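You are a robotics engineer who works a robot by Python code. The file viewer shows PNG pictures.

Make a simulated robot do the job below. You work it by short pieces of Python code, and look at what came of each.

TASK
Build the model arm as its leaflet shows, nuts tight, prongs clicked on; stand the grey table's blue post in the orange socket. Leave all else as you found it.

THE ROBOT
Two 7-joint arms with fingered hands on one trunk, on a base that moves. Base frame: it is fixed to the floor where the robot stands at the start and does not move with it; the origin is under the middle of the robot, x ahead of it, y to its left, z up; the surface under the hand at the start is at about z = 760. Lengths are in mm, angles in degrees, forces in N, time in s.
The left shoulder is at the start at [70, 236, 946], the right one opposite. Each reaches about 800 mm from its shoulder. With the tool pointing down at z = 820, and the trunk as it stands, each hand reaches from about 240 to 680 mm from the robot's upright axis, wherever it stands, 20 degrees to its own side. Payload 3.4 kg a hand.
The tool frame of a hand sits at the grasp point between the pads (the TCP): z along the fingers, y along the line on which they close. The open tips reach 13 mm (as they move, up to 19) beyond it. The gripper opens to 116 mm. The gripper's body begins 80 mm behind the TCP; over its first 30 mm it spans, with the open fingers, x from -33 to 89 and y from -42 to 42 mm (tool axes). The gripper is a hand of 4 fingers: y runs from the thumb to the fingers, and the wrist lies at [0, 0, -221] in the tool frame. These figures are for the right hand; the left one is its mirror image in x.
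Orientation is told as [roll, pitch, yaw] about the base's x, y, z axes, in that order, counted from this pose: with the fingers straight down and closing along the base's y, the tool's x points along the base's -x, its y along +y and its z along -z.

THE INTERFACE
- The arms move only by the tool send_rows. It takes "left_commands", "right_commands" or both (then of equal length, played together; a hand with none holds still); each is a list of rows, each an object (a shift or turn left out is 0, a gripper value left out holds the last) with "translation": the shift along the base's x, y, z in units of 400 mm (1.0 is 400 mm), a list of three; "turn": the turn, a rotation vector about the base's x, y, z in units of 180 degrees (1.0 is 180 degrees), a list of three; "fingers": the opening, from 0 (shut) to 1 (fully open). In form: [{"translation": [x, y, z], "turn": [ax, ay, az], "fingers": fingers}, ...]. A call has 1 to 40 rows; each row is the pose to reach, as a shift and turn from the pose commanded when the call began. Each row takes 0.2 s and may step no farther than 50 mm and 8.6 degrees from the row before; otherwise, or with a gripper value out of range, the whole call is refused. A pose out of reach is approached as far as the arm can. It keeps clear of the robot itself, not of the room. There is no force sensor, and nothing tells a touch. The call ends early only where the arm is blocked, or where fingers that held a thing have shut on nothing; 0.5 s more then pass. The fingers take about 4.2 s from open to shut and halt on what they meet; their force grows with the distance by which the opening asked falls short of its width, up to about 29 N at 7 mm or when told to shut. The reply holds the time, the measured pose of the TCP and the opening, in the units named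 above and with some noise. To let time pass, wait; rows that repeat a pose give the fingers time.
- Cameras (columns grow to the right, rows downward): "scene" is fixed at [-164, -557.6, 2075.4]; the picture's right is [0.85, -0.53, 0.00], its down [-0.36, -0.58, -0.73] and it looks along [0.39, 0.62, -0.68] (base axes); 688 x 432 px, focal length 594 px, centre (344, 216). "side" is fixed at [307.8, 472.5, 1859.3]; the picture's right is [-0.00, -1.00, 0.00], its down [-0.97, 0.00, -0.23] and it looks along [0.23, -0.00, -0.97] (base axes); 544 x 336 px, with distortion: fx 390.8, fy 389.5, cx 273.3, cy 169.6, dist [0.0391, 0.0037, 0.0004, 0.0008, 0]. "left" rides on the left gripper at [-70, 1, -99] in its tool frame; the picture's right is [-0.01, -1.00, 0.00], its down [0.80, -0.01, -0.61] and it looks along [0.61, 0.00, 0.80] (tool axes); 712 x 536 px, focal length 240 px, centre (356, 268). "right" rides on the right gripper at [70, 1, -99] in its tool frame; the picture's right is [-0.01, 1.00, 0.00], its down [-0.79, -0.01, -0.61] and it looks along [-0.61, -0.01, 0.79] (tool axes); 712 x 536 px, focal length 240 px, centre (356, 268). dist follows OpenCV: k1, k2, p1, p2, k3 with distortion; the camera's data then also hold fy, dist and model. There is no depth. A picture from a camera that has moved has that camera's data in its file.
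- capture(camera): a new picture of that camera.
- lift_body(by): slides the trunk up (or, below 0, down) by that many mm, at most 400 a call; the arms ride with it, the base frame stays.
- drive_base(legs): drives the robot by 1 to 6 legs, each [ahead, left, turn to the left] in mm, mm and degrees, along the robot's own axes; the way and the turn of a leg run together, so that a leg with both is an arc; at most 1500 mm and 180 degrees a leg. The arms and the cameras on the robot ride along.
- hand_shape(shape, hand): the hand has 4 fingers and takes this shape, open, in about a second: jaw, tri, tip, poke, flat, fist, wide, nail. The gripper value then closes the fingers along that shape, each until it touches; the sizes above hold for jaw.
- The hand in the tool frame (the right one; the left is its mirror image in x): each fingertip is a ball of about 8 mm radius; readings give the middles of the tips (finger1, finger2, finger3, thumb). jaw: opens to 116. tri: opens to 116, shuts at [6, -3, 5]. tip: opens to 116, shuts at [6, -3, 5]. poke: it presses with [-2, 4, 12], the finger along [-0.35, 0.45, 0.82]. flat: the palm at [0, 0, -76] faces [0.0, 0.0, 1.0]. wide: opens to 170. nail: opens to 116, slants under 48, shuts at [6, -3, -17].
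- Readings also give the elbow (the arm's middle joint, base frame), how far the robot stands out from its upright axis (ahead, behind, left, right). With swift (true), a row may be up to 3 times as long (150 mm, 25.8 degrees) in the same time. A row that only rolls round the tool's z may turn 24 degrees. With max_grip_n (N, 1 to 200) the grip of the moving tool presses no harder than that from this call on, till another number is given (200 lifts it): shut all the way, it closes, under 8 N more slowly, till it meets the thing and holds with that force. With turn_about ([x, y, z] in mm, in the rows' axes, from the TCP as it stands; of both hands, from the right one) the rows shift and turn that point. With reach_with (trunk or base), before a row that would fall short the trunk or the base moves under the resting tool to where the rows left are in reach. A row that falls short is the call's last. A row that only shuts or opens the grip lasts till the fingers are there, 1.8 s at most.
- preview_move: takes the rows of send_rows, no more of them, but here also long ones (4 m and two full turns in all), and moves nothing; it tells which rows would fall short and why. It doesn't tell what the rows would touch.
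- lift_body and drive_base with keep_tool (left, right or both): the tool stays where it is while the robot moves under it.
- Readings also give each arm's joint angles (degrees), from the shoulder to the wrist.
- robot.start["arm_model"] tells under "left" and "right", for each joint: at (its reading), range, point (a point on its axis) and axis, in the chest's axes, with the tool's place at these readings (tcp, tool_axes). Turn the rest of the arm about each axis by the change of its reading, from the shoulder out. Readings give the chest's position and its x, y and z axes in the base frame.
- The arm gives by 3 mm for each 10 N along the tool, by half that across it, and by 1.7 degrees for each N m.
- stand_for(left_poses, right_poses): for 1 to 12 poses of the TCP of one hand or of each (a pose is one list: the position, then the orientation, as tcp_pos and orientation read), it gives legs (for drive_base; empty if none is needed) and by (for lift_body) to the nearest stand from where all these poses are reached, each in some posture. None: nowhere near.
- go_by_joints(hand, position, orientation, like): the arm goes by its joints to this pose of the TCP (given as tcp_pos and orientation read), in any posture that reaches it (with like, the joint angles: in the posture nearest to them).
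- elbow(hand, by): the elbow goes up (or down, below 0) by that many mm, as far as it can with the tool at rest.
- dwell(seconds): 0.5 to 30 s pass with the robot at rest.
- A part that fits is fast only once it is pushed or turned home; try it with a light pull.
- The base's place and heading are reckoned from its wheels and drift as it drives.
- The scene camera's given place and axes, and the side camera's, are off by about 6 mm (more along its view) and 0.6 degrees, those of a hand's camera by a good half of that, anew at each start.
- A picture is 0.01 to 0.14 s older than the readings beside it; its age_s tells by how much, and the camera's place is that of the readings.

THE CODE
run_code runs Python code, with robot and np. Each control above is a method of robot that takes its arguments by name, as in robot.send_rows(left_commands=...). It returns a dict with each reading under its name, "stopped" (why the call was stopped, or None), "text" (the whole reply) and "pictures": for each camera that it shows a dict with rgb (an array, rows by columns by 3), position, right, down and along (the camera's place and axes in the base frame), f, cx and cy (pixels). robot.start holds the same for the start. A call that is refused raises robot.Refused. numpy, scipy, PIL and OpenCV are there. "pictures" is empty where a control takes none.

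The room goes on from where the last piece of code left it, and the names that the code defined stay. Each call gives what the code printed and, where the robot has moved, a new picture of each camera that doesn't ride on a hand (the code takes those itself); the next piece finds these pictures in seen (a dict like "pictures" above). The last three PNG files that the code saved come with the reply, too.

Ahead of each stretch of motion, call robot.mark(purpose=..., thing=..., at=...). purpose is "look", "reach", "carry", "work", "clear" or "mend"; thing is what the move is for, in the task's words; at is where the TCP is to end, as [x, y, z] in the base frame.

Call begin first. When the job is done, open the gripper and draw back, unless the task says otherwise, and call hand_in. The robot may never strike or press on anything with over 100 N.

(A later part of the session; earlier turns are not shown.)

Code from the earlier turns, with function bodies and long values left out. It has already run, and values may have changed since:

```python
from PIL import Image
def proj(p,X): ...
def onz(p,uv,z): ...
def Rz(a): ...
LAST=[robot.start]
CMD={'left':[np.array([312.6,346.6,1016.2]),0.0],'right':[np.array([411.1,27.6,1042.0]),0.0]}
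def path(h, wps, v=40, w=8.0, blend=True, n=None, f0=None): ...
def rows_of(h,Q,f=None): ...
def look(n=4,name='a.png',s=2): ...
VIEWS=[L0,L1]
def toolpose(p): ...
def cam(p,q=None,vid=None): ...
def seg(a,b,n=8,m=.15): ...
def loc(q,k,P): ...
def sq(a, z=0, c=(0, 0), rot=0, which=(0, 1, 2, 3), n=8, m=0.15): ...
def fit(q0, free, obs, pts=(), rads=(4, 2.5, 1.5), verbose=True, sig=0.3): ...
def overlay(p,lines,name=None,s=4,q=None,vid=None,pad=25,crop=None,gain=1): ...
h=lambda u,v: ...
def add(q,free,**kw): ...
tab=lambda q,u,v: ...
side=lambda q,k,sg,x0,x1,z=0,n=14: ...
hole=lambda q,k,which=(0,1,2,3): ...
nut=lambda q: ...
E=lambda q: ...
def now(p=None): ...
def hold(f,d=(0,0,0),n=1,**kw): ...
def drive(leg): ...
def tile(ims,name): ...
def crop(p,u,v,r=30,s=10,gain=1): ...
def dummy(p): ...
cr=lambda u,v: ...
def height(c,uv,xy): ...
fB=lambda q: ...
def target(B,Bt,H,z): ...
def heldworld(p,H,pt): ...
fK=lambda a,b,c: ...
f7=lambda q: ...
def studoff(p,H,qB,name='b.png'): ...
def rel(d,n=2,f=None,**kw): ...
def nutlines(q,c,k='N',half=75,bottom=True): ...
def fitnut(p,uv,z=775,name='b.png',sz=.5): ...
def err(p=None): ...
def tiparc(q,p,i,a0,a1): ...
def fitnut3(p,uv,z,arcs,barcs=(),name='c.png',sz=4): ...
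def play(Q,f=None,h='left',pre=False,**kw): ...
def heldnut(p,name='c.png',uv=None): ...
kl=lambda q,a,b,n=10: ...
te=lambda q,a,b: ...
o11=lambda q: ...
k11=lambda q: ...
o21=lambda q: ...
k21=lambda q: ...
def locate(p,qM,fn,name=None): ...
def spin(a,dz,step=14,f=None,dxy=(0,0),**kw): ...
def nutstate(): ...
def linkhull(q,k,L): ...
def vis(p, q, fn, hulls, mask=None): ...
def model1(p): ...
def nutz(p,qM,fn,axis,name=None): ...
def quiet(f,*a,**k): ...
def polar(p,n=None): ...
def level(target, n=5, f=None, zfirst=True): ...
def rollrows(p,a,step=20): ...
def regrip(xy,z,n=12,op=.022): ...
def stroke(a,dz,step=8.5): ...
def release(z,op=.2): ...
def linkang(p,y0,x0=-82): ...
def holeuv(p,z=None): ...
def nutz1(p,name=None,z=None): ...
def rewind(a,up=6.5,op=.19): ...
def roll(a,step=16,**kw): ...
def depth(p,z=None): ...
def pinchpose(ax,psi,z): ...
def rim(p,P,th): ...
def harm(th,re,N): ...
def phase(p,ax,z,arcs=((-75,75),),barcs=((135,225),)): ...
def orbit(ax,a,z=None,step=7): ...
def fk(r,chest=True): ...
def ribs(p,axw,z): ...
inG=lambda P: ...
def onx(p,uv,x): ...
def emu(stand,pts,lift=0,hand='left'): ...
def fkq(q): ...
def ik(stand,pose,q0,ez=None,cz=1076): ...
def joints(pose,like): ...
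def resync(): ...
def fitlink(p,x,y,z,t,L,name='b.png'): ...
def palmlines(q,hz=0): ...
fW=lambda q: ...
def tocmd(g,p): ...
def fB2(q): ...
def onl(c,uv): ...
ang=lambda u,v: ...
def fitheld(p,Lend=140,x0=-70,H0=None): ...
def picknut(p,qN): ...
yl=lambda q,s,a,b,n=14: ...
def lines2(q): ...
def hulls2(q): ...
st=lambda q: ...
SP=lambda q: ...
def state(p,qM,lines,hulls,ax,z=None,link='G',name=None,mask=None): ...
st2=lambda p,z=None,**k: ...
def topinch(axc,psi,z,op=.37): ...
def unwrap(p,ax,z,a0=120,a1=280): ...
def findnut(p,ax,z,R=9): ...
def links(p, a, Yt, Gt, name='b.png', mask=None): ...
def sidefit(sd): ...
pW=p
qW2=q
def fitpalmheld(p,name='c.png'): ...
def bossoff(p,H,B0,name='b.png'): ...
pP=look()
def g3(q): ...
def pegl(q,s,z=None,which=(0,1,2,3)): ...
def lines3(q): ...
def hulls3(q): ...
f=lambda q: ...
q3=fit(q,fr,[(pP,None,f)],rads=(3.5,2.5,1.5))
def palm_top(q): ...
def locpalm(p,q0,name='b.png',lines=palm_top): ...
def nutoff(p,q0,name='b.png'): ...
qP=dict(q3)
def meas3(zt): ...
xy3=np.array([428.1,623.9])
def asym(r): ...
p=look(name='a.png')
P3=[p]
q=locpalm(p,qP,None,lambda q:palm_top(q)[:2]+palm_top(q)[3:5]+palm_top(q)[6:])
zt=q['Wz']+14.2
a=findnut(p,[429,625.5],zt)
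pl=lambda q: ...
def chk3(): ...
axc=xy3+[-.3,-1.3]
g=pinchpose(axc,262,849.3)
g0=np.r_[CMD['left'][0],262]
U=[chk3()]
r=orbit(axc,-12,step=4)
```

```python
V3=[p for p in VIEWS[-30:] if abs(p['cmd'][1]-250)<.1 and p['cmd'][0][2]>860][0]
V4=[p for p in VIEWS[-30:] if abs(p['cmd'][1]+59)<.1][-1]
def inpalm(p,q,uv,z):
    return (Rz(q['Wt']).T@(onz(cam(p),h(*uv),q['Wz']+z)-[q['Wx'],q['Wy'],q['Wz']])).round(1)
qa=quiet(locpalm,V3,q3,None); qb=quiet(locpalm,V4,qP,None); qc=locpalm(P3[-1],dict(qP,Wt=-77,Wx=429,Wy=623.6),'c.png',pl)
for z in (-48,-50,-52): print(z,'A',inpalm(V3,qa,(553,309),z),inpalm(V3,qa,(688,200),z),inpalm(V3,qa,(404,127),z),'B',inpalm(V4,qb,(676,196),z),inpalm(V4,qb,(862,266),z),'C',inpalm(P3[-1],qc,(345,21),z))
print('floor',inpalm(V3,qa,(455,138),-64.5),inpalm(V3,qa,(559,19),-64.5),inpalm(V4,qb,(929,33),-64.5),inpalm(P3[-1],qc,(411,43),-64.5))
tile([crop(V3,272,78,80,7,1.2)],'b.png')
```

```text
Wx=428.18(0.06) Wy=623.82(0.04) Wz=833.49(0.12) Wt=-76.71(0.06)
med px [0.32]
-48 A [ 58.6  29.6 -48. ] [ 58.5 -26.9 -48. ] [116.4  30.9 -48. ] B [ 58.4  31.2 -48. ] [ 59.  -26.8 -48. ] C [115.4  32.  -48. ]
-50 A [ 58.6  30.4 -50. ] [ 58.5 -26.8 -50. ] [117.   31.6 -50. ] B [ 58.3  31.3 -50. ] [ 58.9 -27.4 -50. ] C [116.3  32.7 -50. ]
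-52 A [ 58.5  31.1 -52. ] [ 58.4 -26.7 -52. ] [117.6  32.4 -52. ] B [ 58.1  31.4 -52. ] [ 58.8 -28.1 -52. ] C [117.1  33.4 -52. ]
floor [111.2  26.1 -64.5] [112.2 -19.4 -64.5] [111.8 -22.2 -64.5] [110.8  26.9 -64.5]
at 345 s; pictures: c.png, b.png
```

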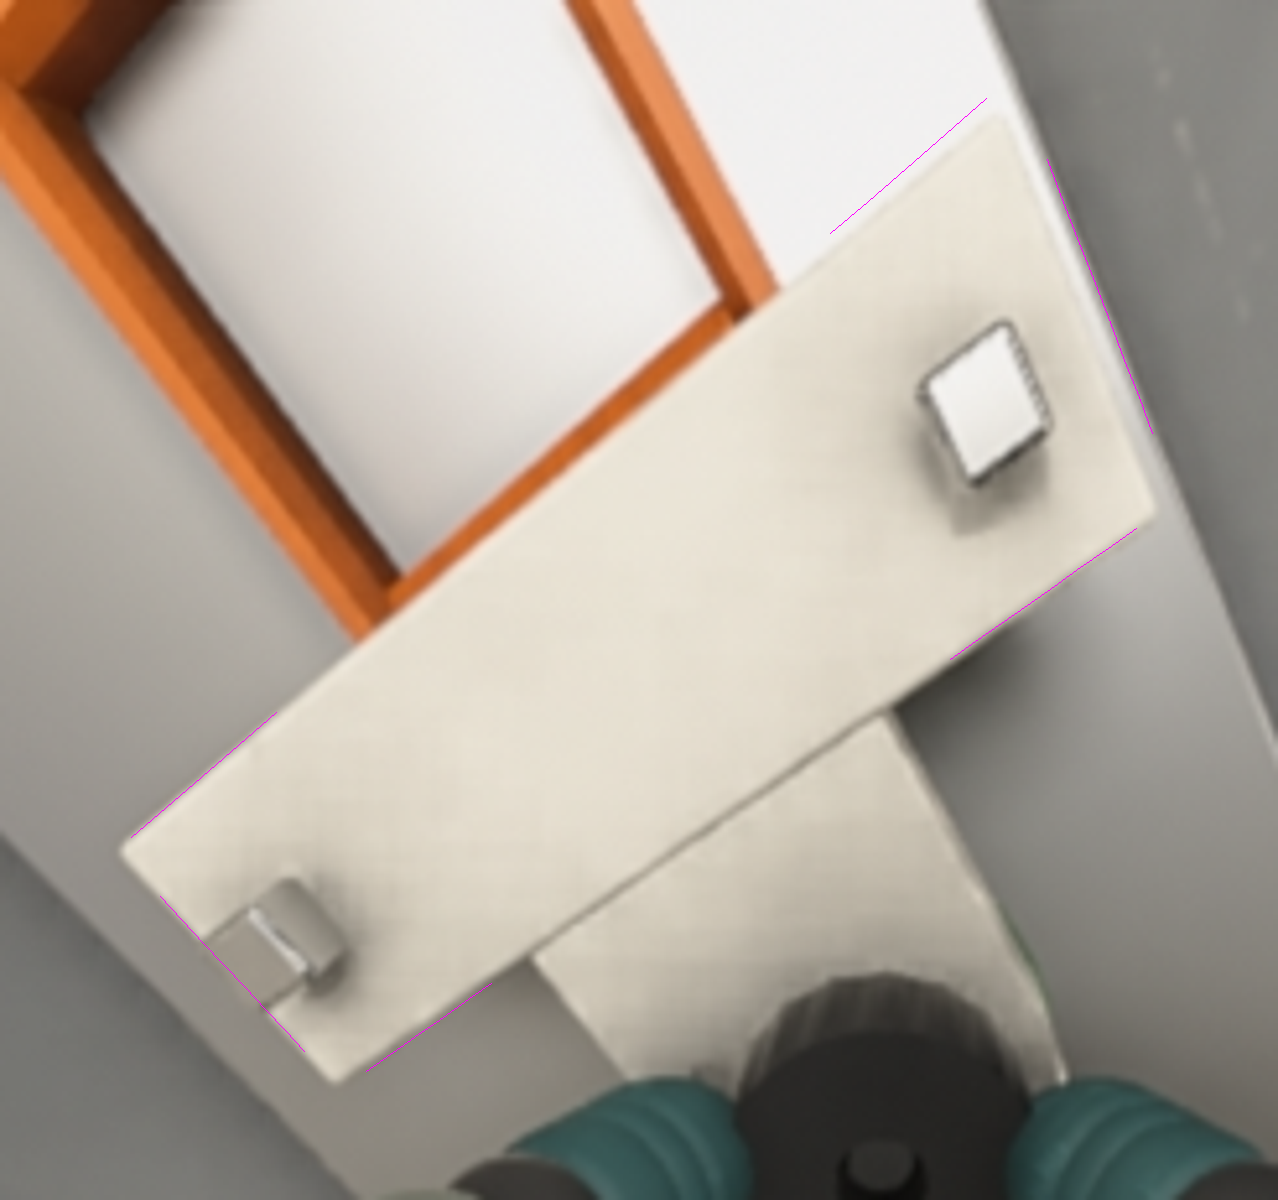

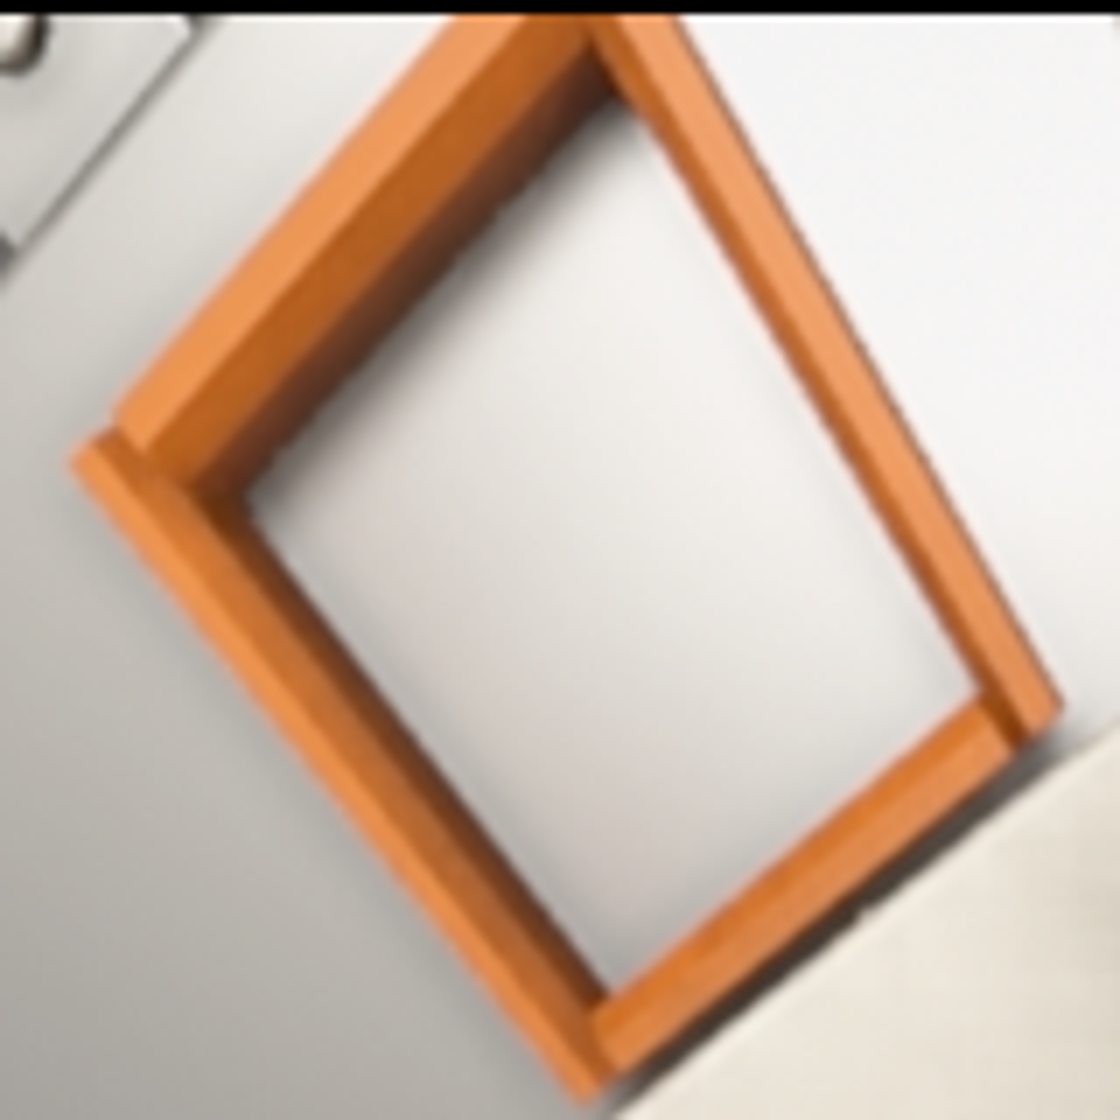

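```python
robot.mark(purpose="mend",thing="model arm (centre it on the socket)",at=[438,642,848])
r=rel([4.4,.6,0],3); e=err(); p=look(name='a.png'); P3.append(p)
def pl2(q):
    L=[seg([q['c1'],-20,0],[q['c1'],42,0],16,0),seg([32,q['cw'],0],[56,q['cw'],0]),seg([14,q['b'],0],[29,q['b'],0],6,0)]+[seg([q['c0'],s*21,0],[q['c0'],s*44,0]) for s in(1,-1)]
    return [loc(q,'W',l) for l in L]
def rimfit(p,q):
    s=dict(q); s.update(sy=3.,st=0.,sz=-49.,so=29.)
    f=lambda s:[loc(s,'W',seg([68,s['sy']+g*s['so']-20*np.radians(s['st']),s['sz']],[100,s['sy']+g*s['so']+12*np.radians(s['st']),s['sz']],12,0)) for g in(1,-1)]
    s=fit(s,dict(sy=4,st=1,so=.5),[(p,None,f)],rads=(6,3,1.5)); return s,f
for p in (V3,P3[-2],P3[-1]):
    a=findnut(p,[429,625.5],847) if p is not V3 else [429.8,625.1]
    q=locpalm(p,dict(qP,Wt=-76.8,Wx=a[0],Wy=a[1],Wz=832.8),None,pl2); s,f=rimfit(p,q)
overlay(p,f(s)+pl2(q),'b.png')
```

```text
t 346.3 stop None | tcp [436.3, 642.6, 848.0] ori [0.0, -0.3, -109.6] w 16.4 | q [94.6, 125.3, -93.3, 106.9, -92.2, 91.5, 144.3] elb [152.3, 532.2, 1064.0] chest z 1077.0
actual [436.9  641.9  848.27] [ -0.1   -0.39 250.26] actual-cmd [-1.8   0.85 -1.03  0.26]
Wx=429.34(0.16) Wy=624.79(0.08) Wz=833.24(0.27) Wt=-76.30(0.06)
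med px [0.17]
sy=2.36(0.04) st=0.10(0.21) so=29.36(0.04)
med px [0.04]
Wx=430.16(0.13) Wy=624.34(0.03) Wz=830.88(0.20) Wt=-77.18(0.05)
med px [0.14]
sy=3.07(0.05) st=0.77(0.26) so=29.33(0.04)
med px [0.04]
Wx=431.61(0.12) Wy=624.30(0.03) Wz=831.74(0.20) Wt=-77.04(0.05)
med px [0.14]
sy=2.30(0.05) st=0.69(0.26) so=29.31(0.04)
med px [0.04]
at 346 s; pictures: scene, side, a.png, b.png
```

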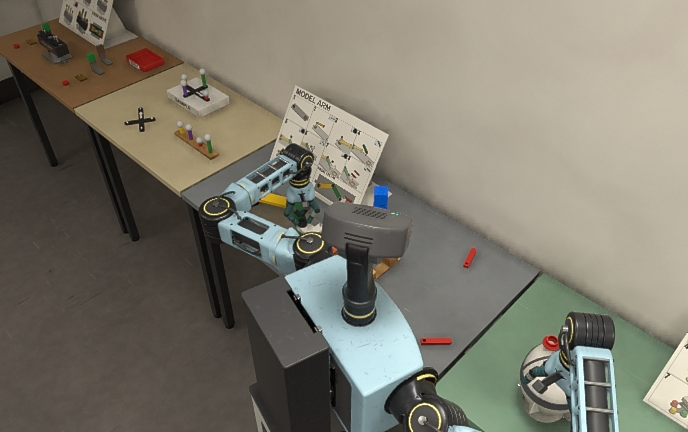

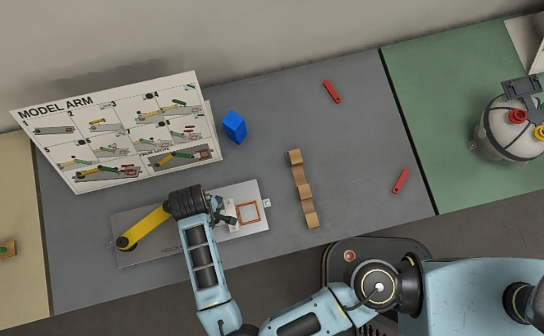

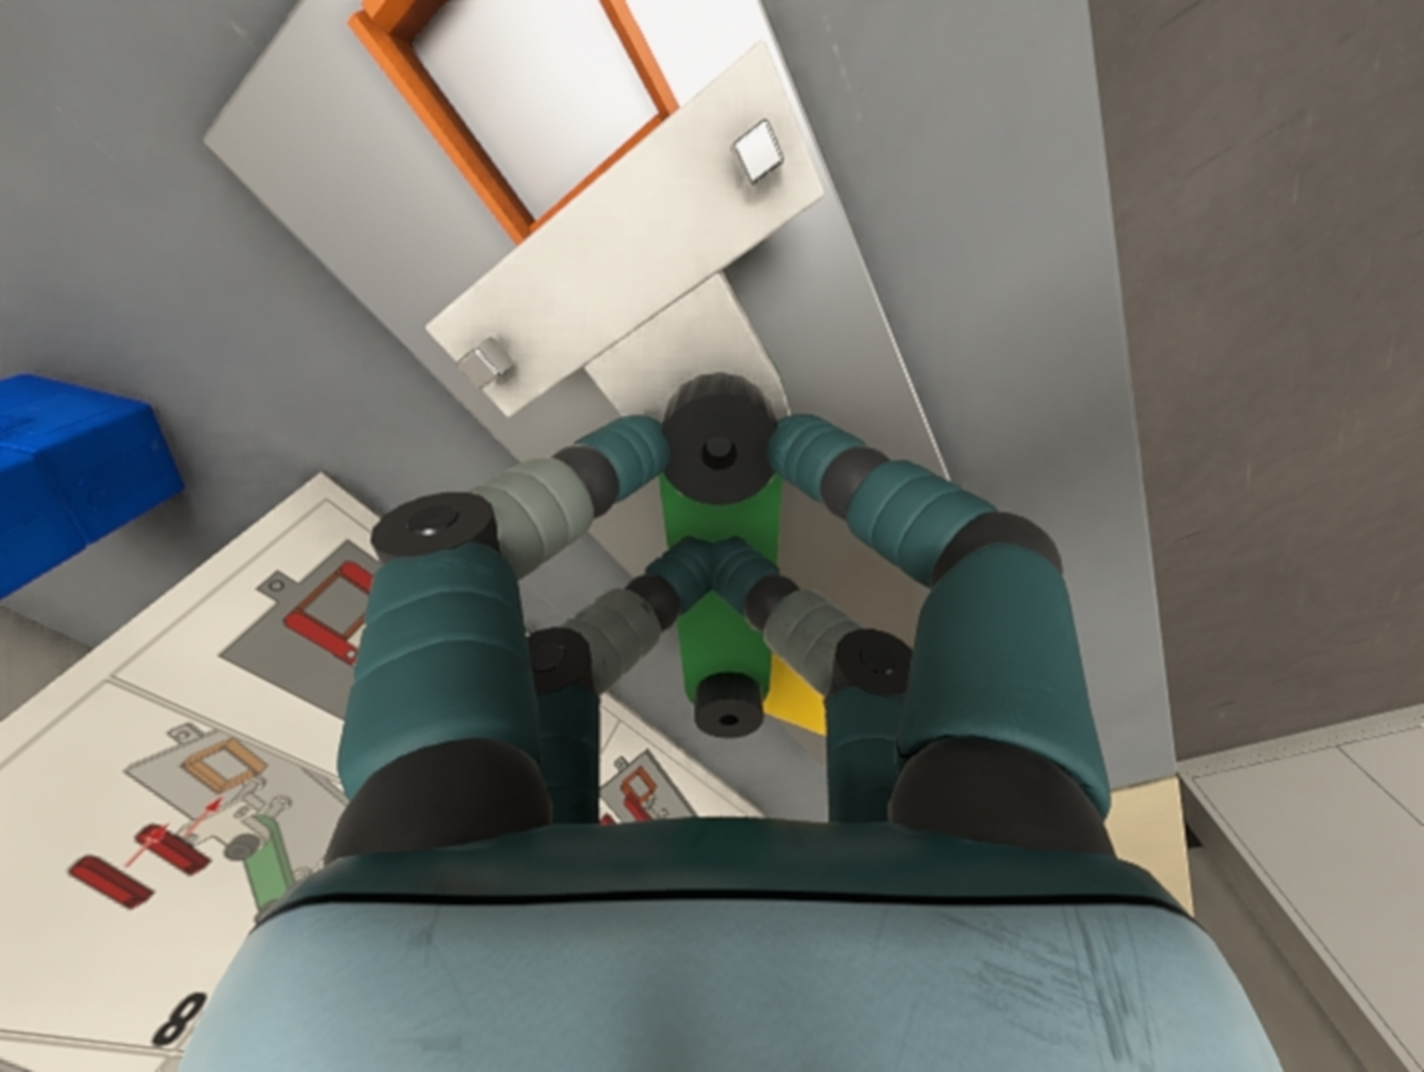

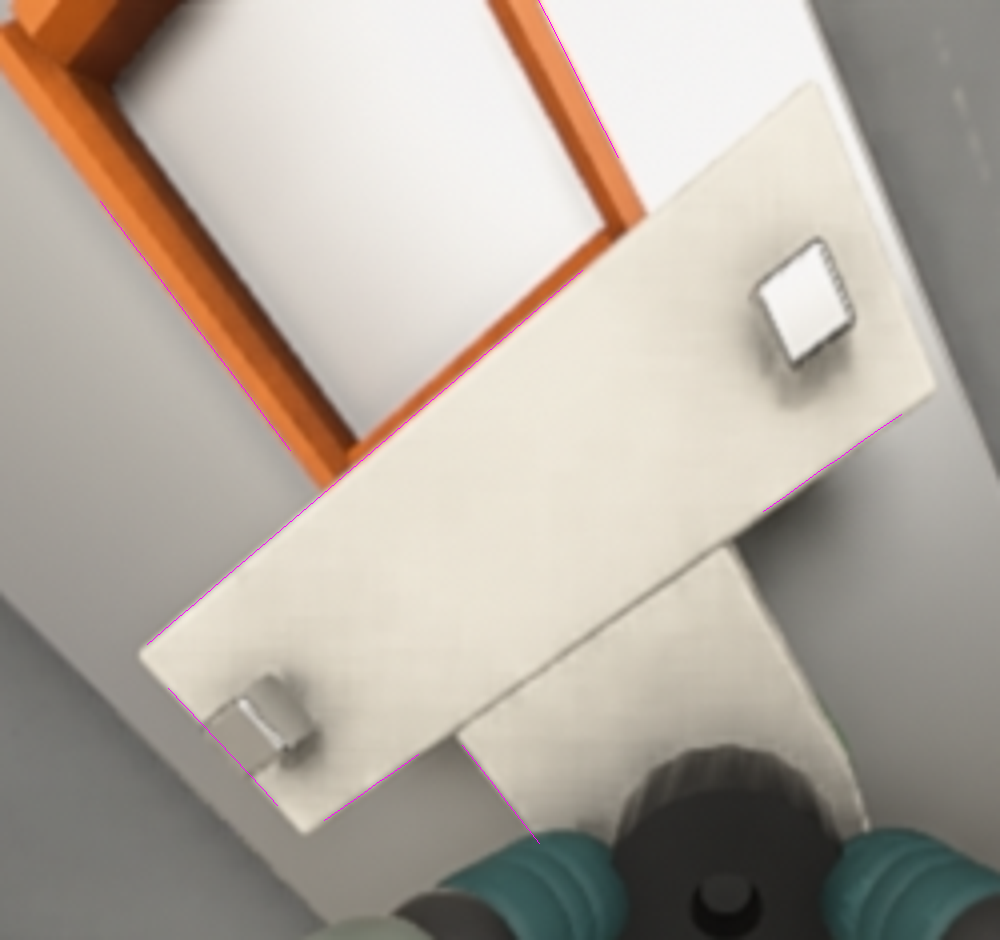

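```python
robot.mark(purpose="clear",thing="nut 3",at=[435,641,849])
c=np.r_[CMD['left'][0],CMD['left'][1]]+[-3.6,-.3,.3,.6]
play([c,c],f=[0,.36]); pR=look(name=None)
T=np.array([810,289.]); y=211
Q=path('left',[[c[0],c[1],905,c[3]],[620,430,915,232],[T[0],T[1],860,y],[T[0],T[1],800,y]])
robot.mark(purpose="reach",thing="red prong (far one)",at=[810,289,775])
play(Q,f=.32,pre=True); e=err(); p=look(); pR2=p
```

```text
t 347.9 stop None | tcp [436.0, 642.0, 848.5] ori [0.0, -0.1, -109.5] w 42.1 | q [94.5, 125.7, -93.0, 107.2, -92.3, 91.3, 144.5] elb [153.8, 531.2, 1065.8] chest z 1076.5
t 352.6 stop None | tcp [811.3, 291.7, 801.1] ori [-0.1, -0.2, -149.0] w 37.4 | q [84.7, 32.9, -90.4, 56.8, -91.9, 84.8, 147.4] elb [526.1, 402.7, 1052.4] chest z 1074.8
actual [811.84 291.81 801.63] [ -0.16  -0.28 211.01] actual-cmd [1.84 2.81 1.63 0.01]
at 353 s; pictures: scene, side, a.png
```

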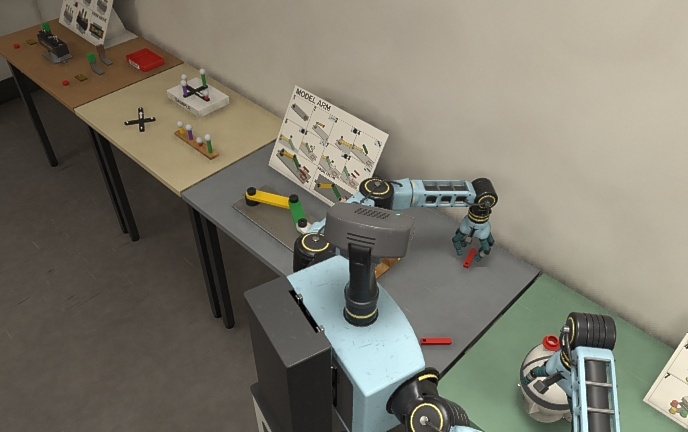

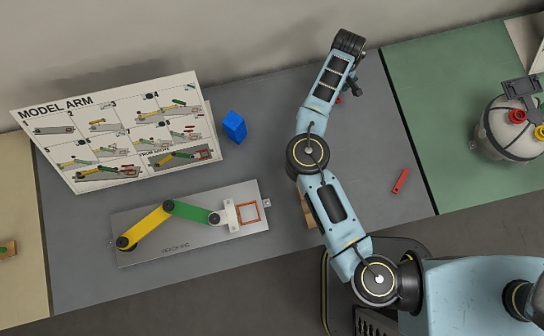

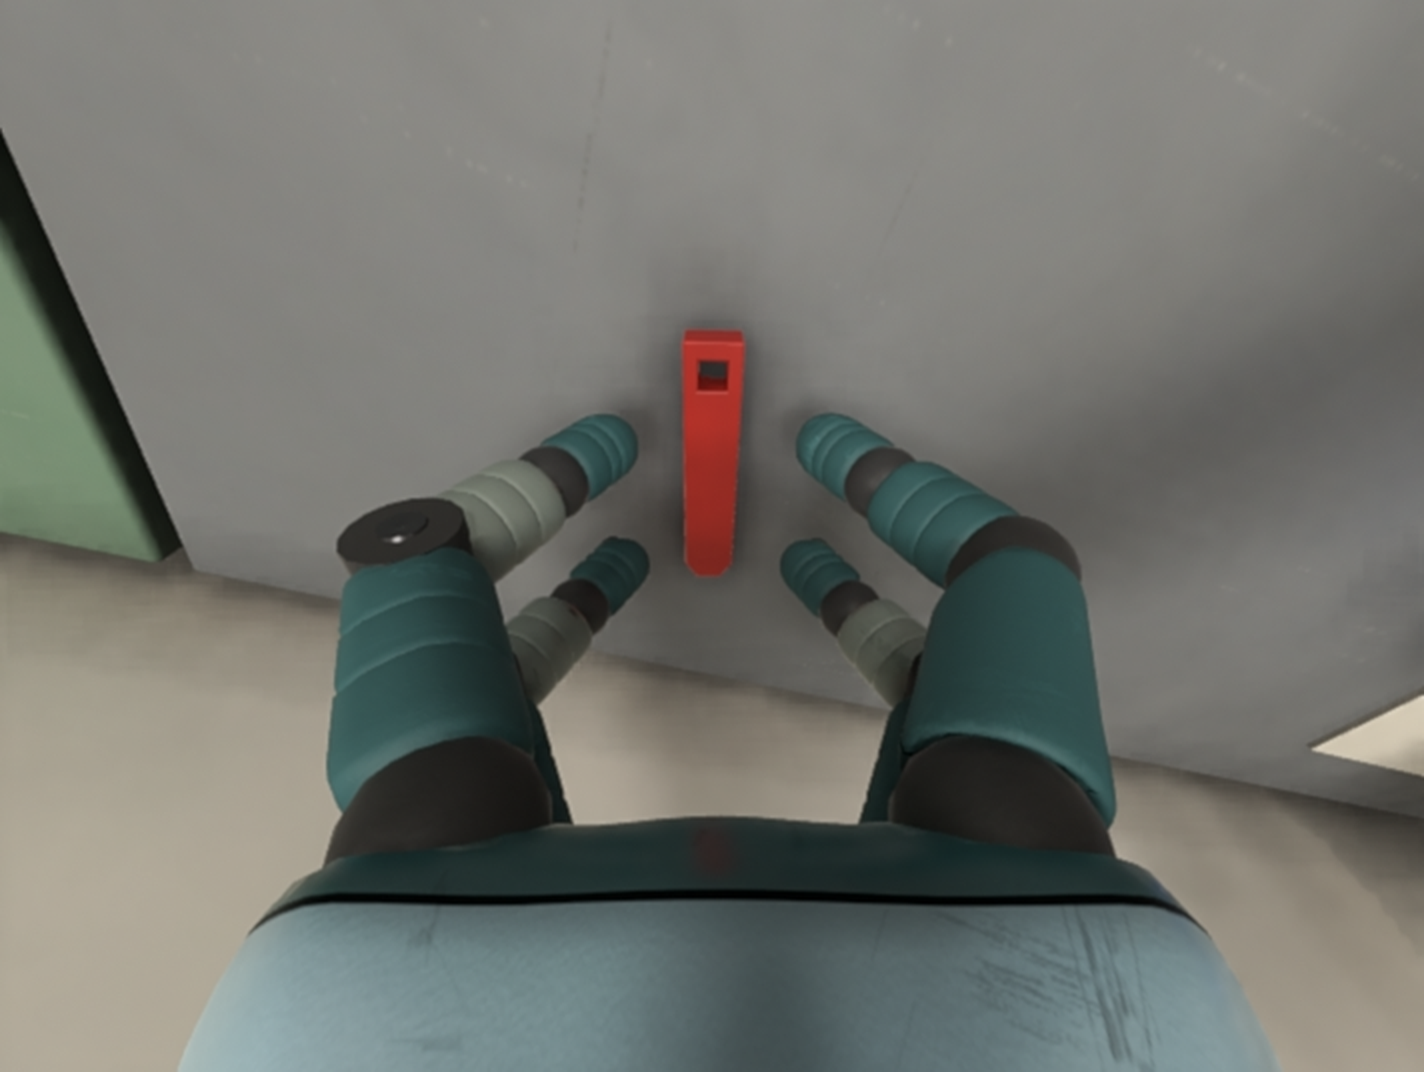

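```python
def prongl(q,k='R',x1=60):
    L=sq(q['ra'],n=5)+[seg([-q['re'],-7,0],[-q['re'],7,0]),seg([-q['re'],-7,-q['rh']],[-q['re'],7,-q['rh']]),seg([q['ra'],-3.5,-q['rh']],[q['ra'],3.5,-q['rh']],5),seg([q['rl'],-3.5,0],[q['rl'],3.5,0],5)]
    L+=[seg([-8,s*q['rb'],0],[x1,s*q['rb'],0],20,0) for s in (1,-1)]
    return [loc(q,k,l) for l in L]
p=pR2; P=onz(cam(p),h(713,376),772); q={}; fr={}
add(q,fr,Rx=(P[0],3),Ry=(P[1],3),Rt=(30.5,3),ra=(4.3,.5),re=(9,1),rb=(8.3,1),rh=(12,3),rl=(71,4))
f=lambda q:prongl(dict(q,Rz=760+q['rh']))
qR=fit(q,fr,[(p,None,f)],rads=(2.5,2,1.3)); qR['Rz']=760+qR['rh']; overlay(p,f(qR),'b.png',s=8,pad=10)
# pegs: several views
vs=[(pW,qW2),(pP,q3),(V3,qa),(V4,qb)]
pg=dict(pa=3.7,px=44.3,py=35.4,ph=11.); obs=[]
for p_,q_ in vs: obs.append((p_,None,lambda q,q_=q_:[l for s in(1,-1) for l in pegl(dict(q_,**{k:q[k] for k in ('pa','px','py','ph')}),s)]))
pg=fit(pg,dict(pa=.5,px=1,py=1,ph=2),obs,rads=(2.5,1.5))
ims=[]
for p_,q_ in vs:
    for s in (1,-1):
        qq=dict(q_,**pg); u,v=proj(cam(p_),loc(qq,'W',[pg['px'],s*pg['py'],6])); ims.append(np.array(overlay(p_,pegl(qq,s)+pegl(qq,s,0),s=9,crop=(int(u)-20,int(v)-20,int(u)+20,int(v)+20))))
Image.fromarray(np.concatenate([np.concatenate(ims[:4],1),np.concatenate(ims[4:],1)])).save('c.png')
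```

```text
Rx=790.29(0.07) Ry=277.28(0.05) Rt=30.29(0.08) ra=4.14(0.04) re=9.17(0.07) rb=8.34(0.04) rh=10.81(0.22) rl=73.82(0.20)
med px [0.09]
pa=3.47(0.02) px=43.87(0.02) py=35.07(0.03) ph=10.77(0.05)
med px [0.56, 0.39, 0.57, 0.43]
at 353 s; pictures: b.png, c.png
```

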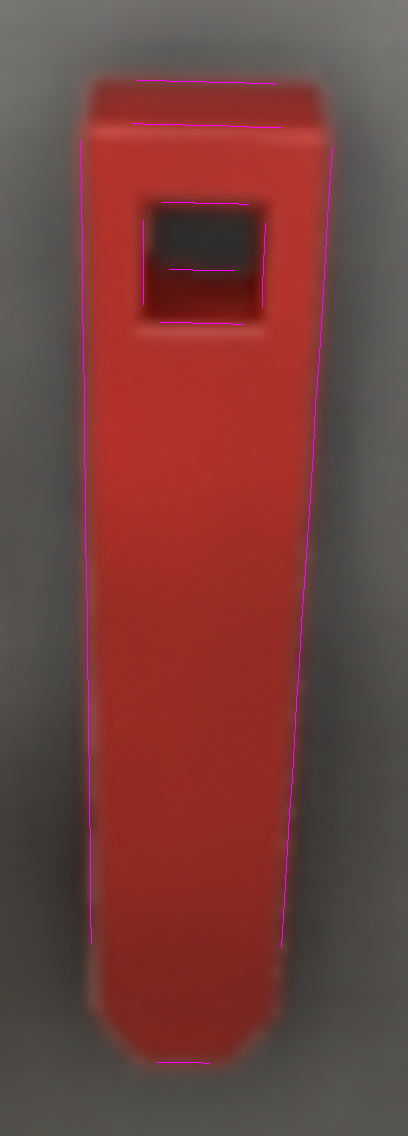

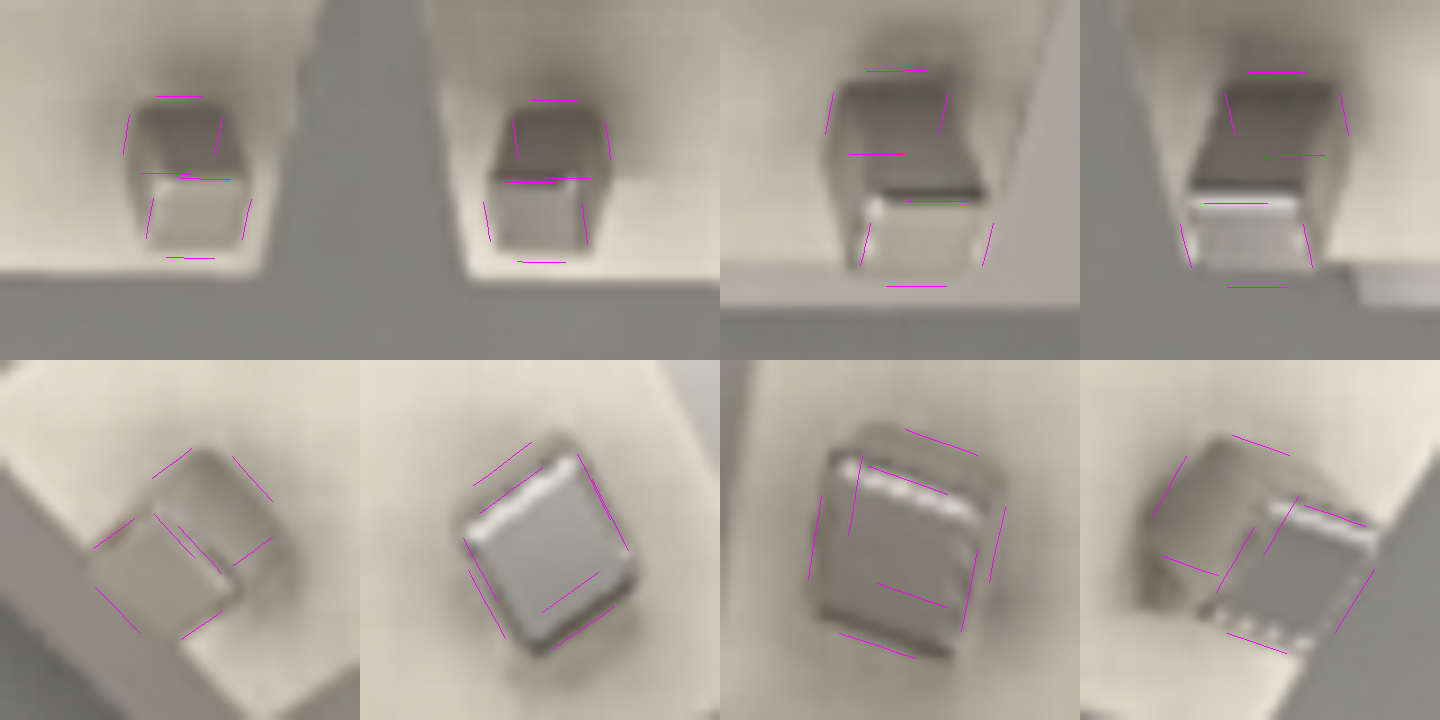

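```python
def fitprongheld(p,name='c.png',H0=None):
    q={k:qR[k] for k in ('ra','re','rb','rh','rl')}; fr={}; add(q,fr,Hx=(-24,4),Hy=(0,3),Hz=(-1.5,2),Ht=(0,2),Hp=(0,2)); q['Hr']=0
    if H0: q.update({k:H0[k] for k in ('Hx','Hy','Hz','Ht','Hp')})
    d=dummy(p)
    def f(q):
        L=sq(q['ra'],n=5)+[seg([-q['re'],-7,0],[-q['re'],7,0]),seg([-q['re'],-7,-q['rh']],[-q['re'],7,-q['rh']]),seg([q['rl'],-3.5,0],[q['rl'],3.5,0],5)]
        L+=[seg([a,s*q['rb'],0],[b,s*q['rb'],0],8,0) for s in (1,-1) for a,b in((-8,-4),(12,28),(46,63))]
        return [loc(q,'H',l) for l in L]
    q=fit(q,fr,[(d,None,f)],rads=(3.5,2,1.3) if not H0 else (2,1.3))
    if name: overlay(d,f(q),name,s=7,pad=15)
    return q
def pickprong(p,q):
    u=np.array([np.cos(np.radians(q['Rt'])),np.sin(np.radians(q['Rt']))]); y=p['cmd'][1]; y=y+(q['Rt']+180-y+180)%360-180
    g=np.r_[np.array([q['Rx'],q['Ry']])+24*u,775.2,y]; gc=tocmd(g,p); print(g,gc)
    Q=path('left',[gc],v=14); play(Q,f=.24,pre=True,max_grip_n=200); e=err(); return look()
p=pickprong(pR2,qR); print(LAST[-1]['left_fingertips'])
q=dict(qR); q=fit(q,dict(Rx=3,Ry=3,Rz=2,Rt=2),[(p,None,prongl)],rads=(4,2.5,1.3)); overlay(p,prongl(q),'b.png',s=7,pad=10); t,R=toolpose(p); print(R.T@(np.array([q['Rx'],q['Ry'],q['Rz']])-t))
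```

```text
[811.01002296 289.38798409 775.2        210.29080813] [808.62113935 286.4701659  773.57029525 210.28256309]
t 353.8 stop None | tcp [809.5, 288.5, 774.2] ori [-0.2, -0.1, -149.3] w 27.6 | q [82.1, 32.3, -91.0, 56.3, -92.7, 82.1, 147.2] elb [527.8, 398.1, 1040.3] chest z 1074.8
actual [809.35 288.8  774.33] [ -0.19  -0.2  210.5 ] actual-cmd [0.73 2.33 0.76 0.22]
[[-18.5, 21.4, 3.3], [18.5, 21.5, 4.2], [19.3, -21.8, 3.9], [-19.4, -22.1, 5.0]]
Rx=789.72(0.06) Ry=277.16(0.05) Rz=770.92(0.15) Rt=30.27(0.07)
med px [0.13]
[-22.83169379   0.41378121   3.61033139]
at 354 s; pictures: scene, side, a.png, b.png
```

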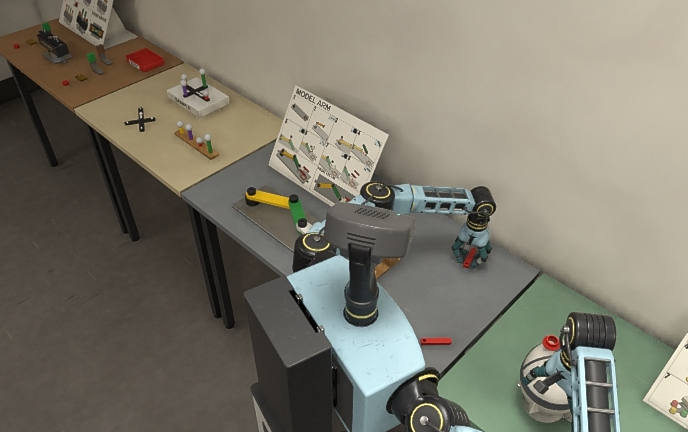

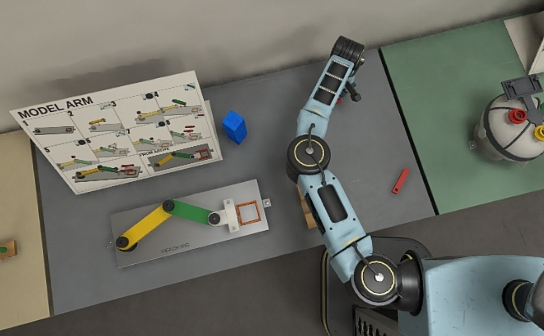

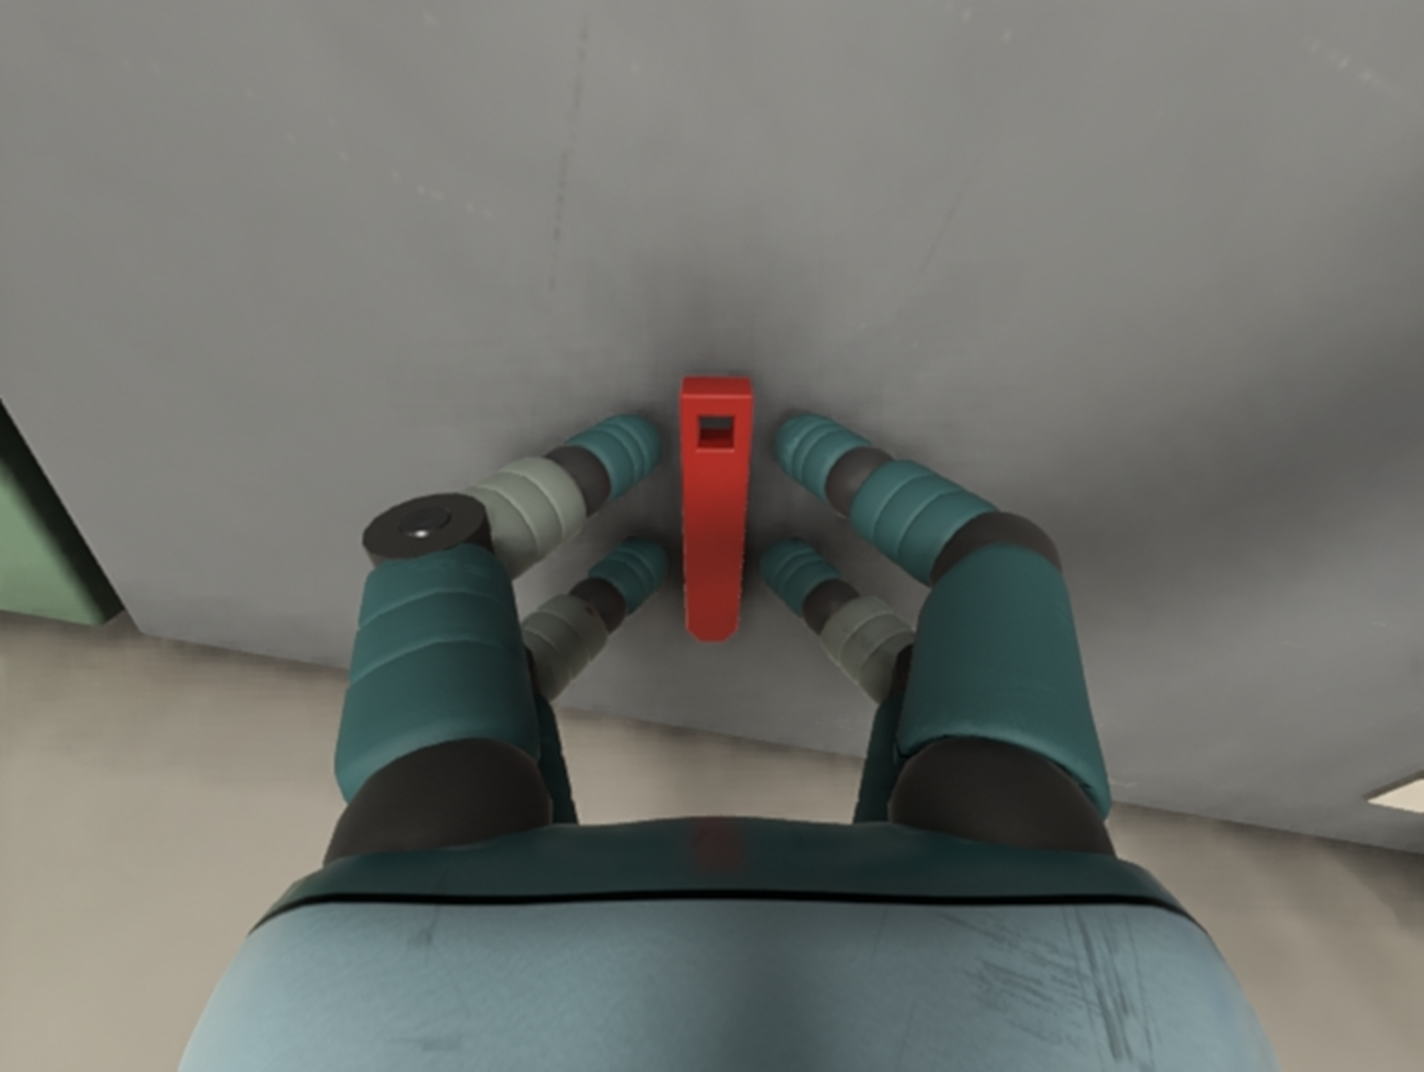

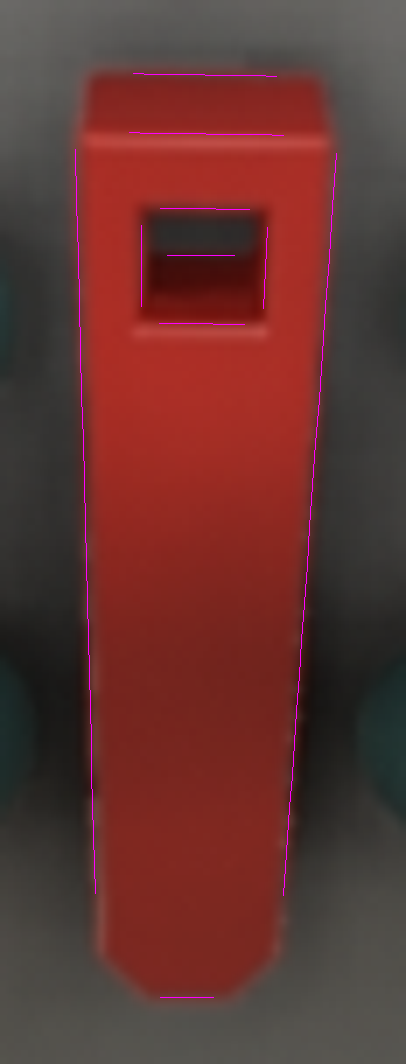

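```python
r=hold(.03,max_grip_n=20); print(r['left_fingertips']); e=err(); p=look(name=None); H=fitprongheld(p); tile([crop(p,357,250,80,6,1.3)],'a.png')
```

```text
t 355.2 stop None | tcp [809.5, 288.2, 774.0] ori [-0.1, -0.1, -149.3] w 13.0 | q [82.0, 32.3, -90.9, 56.3, -92.7, 82.0, 147.2] elb [527.8, 398.1, 1040.3] chest z 1074.8
[[-18.5, 14.3, 3.5], [19.3, 14.5, 3.6], [19.5, -11.7, 4.3], [-18.9, -12.3, 3.9]]
actual [809.33 288.49 774.13] [ -0.11  -0.2  210.5 ] actual-cmd [0.71 2.02 0.55 0.22]
Hx=-22.30(0.11) Hy=-1.67(0.03) Hz=-3.48(0.26) Ht=1.12(0.07) Hp=-0.21(0.16)
med px [0.15]
at 355 s; pictures: scene, side, c.png, a.png
```

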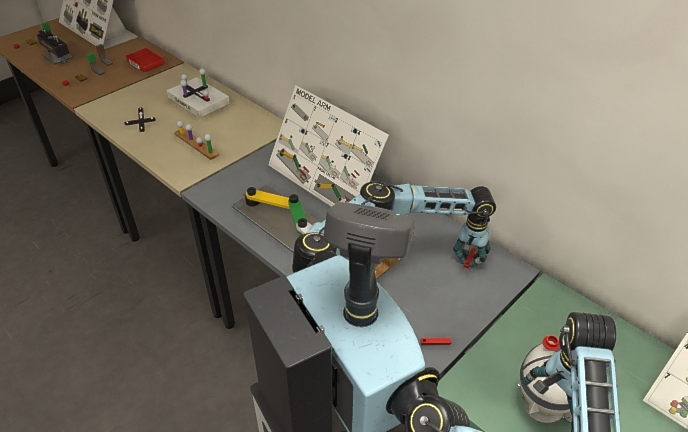

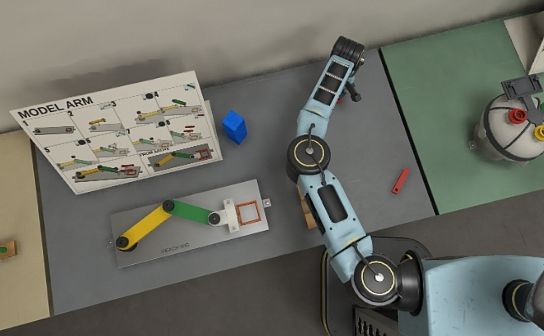

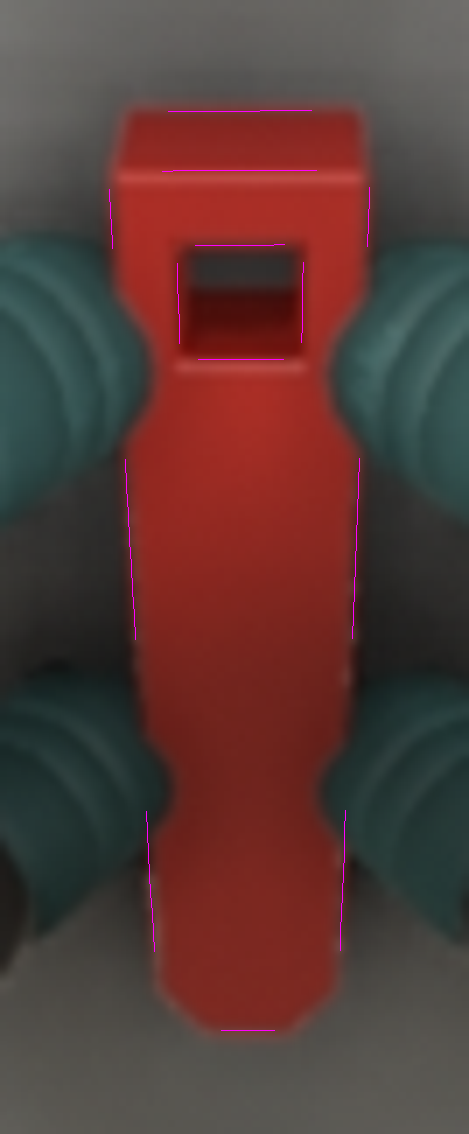

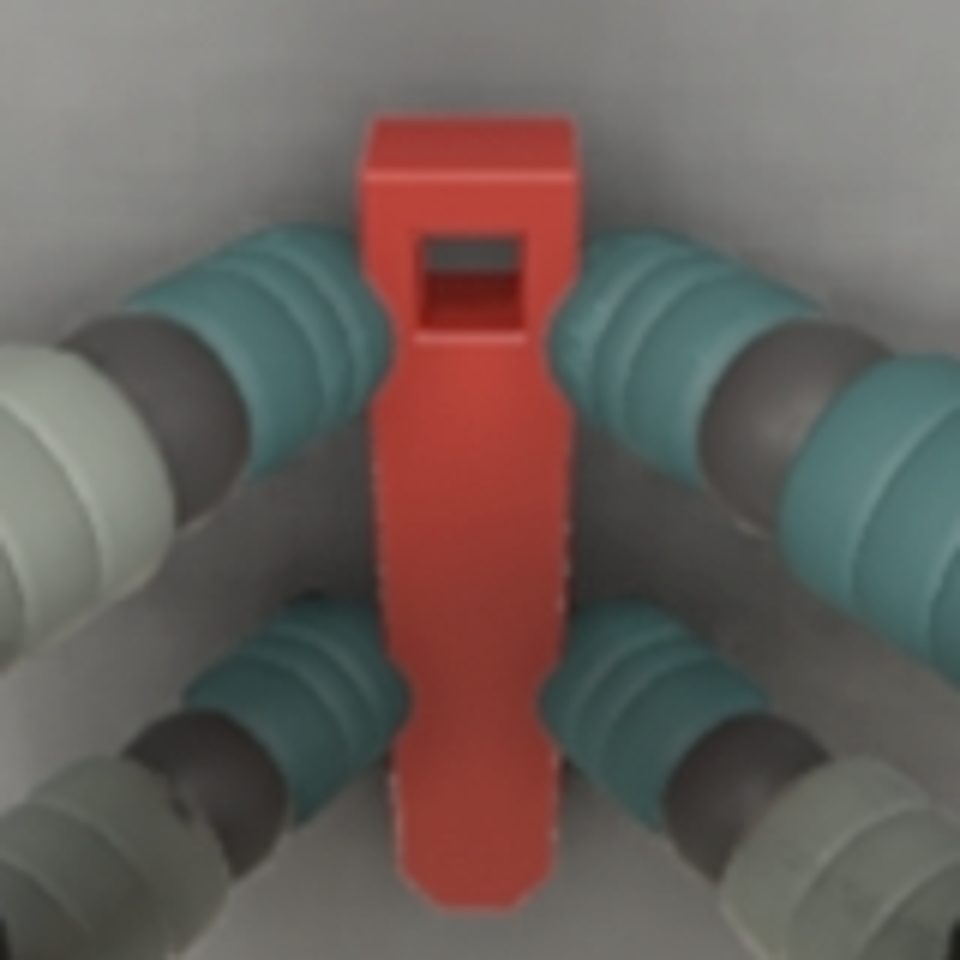

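```python
qP.update(Wx=429.3,Wy=624.8,Wz=832.7,Wt=-77.0); pg=dict(pa=3.45,px=44.,py=35.,ph=10.)
def carryprong(s,H,via):
    c=np.r_[CMD['left'][0],CMD['left'][1]]; PG=loc(qP,'W',[44,35*s,0]); g=target(PG,-76.6,H,868); u=np.array([.225,-.974])
    robot.mark(purpose="carry",thing="red prong",at=[float(g[0]),float(g[1]),847])
    g[:2]+=20*u-[.8,1]
    Q=path('left',[[c[0],c[1],880,c[3]]]+via+[[g[0]+10,g[1]-40,892,g[3]],g],v=38)
    Q=np.r_[[c+[0,0,2,0],c+[0,0,7,0]],Q]
    r=play(Q,pre=True); print(r['left_fingertips']); e=err(); return look()
p=carryprong(1,H,[]); pG=p; H=fitprongheld(p,H0=H)
```

```text
t 360.6 stop None | tcp [485.5, 550.0, 866.8] ori [0.2, -0.4, 102.2] w 13.0 | q [92.4, 119.0, -89.2, 121.3, -89.8, 93.3, 17.0] elb [181.8, 542.8, 1073.8] chest z 1076.9
[[-18.5, 14.3, 3.5], [19.3, 14.5, 3.6], [19.5, -11.7, 4.3], [-18.9, -12.3, 3.9]]
actual [486.   549.28 866.89] [  0.16  -0.34 102.32] actual-cmd [ 2.62  1.4  -1.11  0.04]
Hx=-21.32(0.16) Hy=-1.54(0.03) Hz=-6.19(0.36) Ht=0.92(0.06) Hp=-2.22(0.21)
med px [0.22]
at 361 s; pictures: scene, side, a.png, c.png
```

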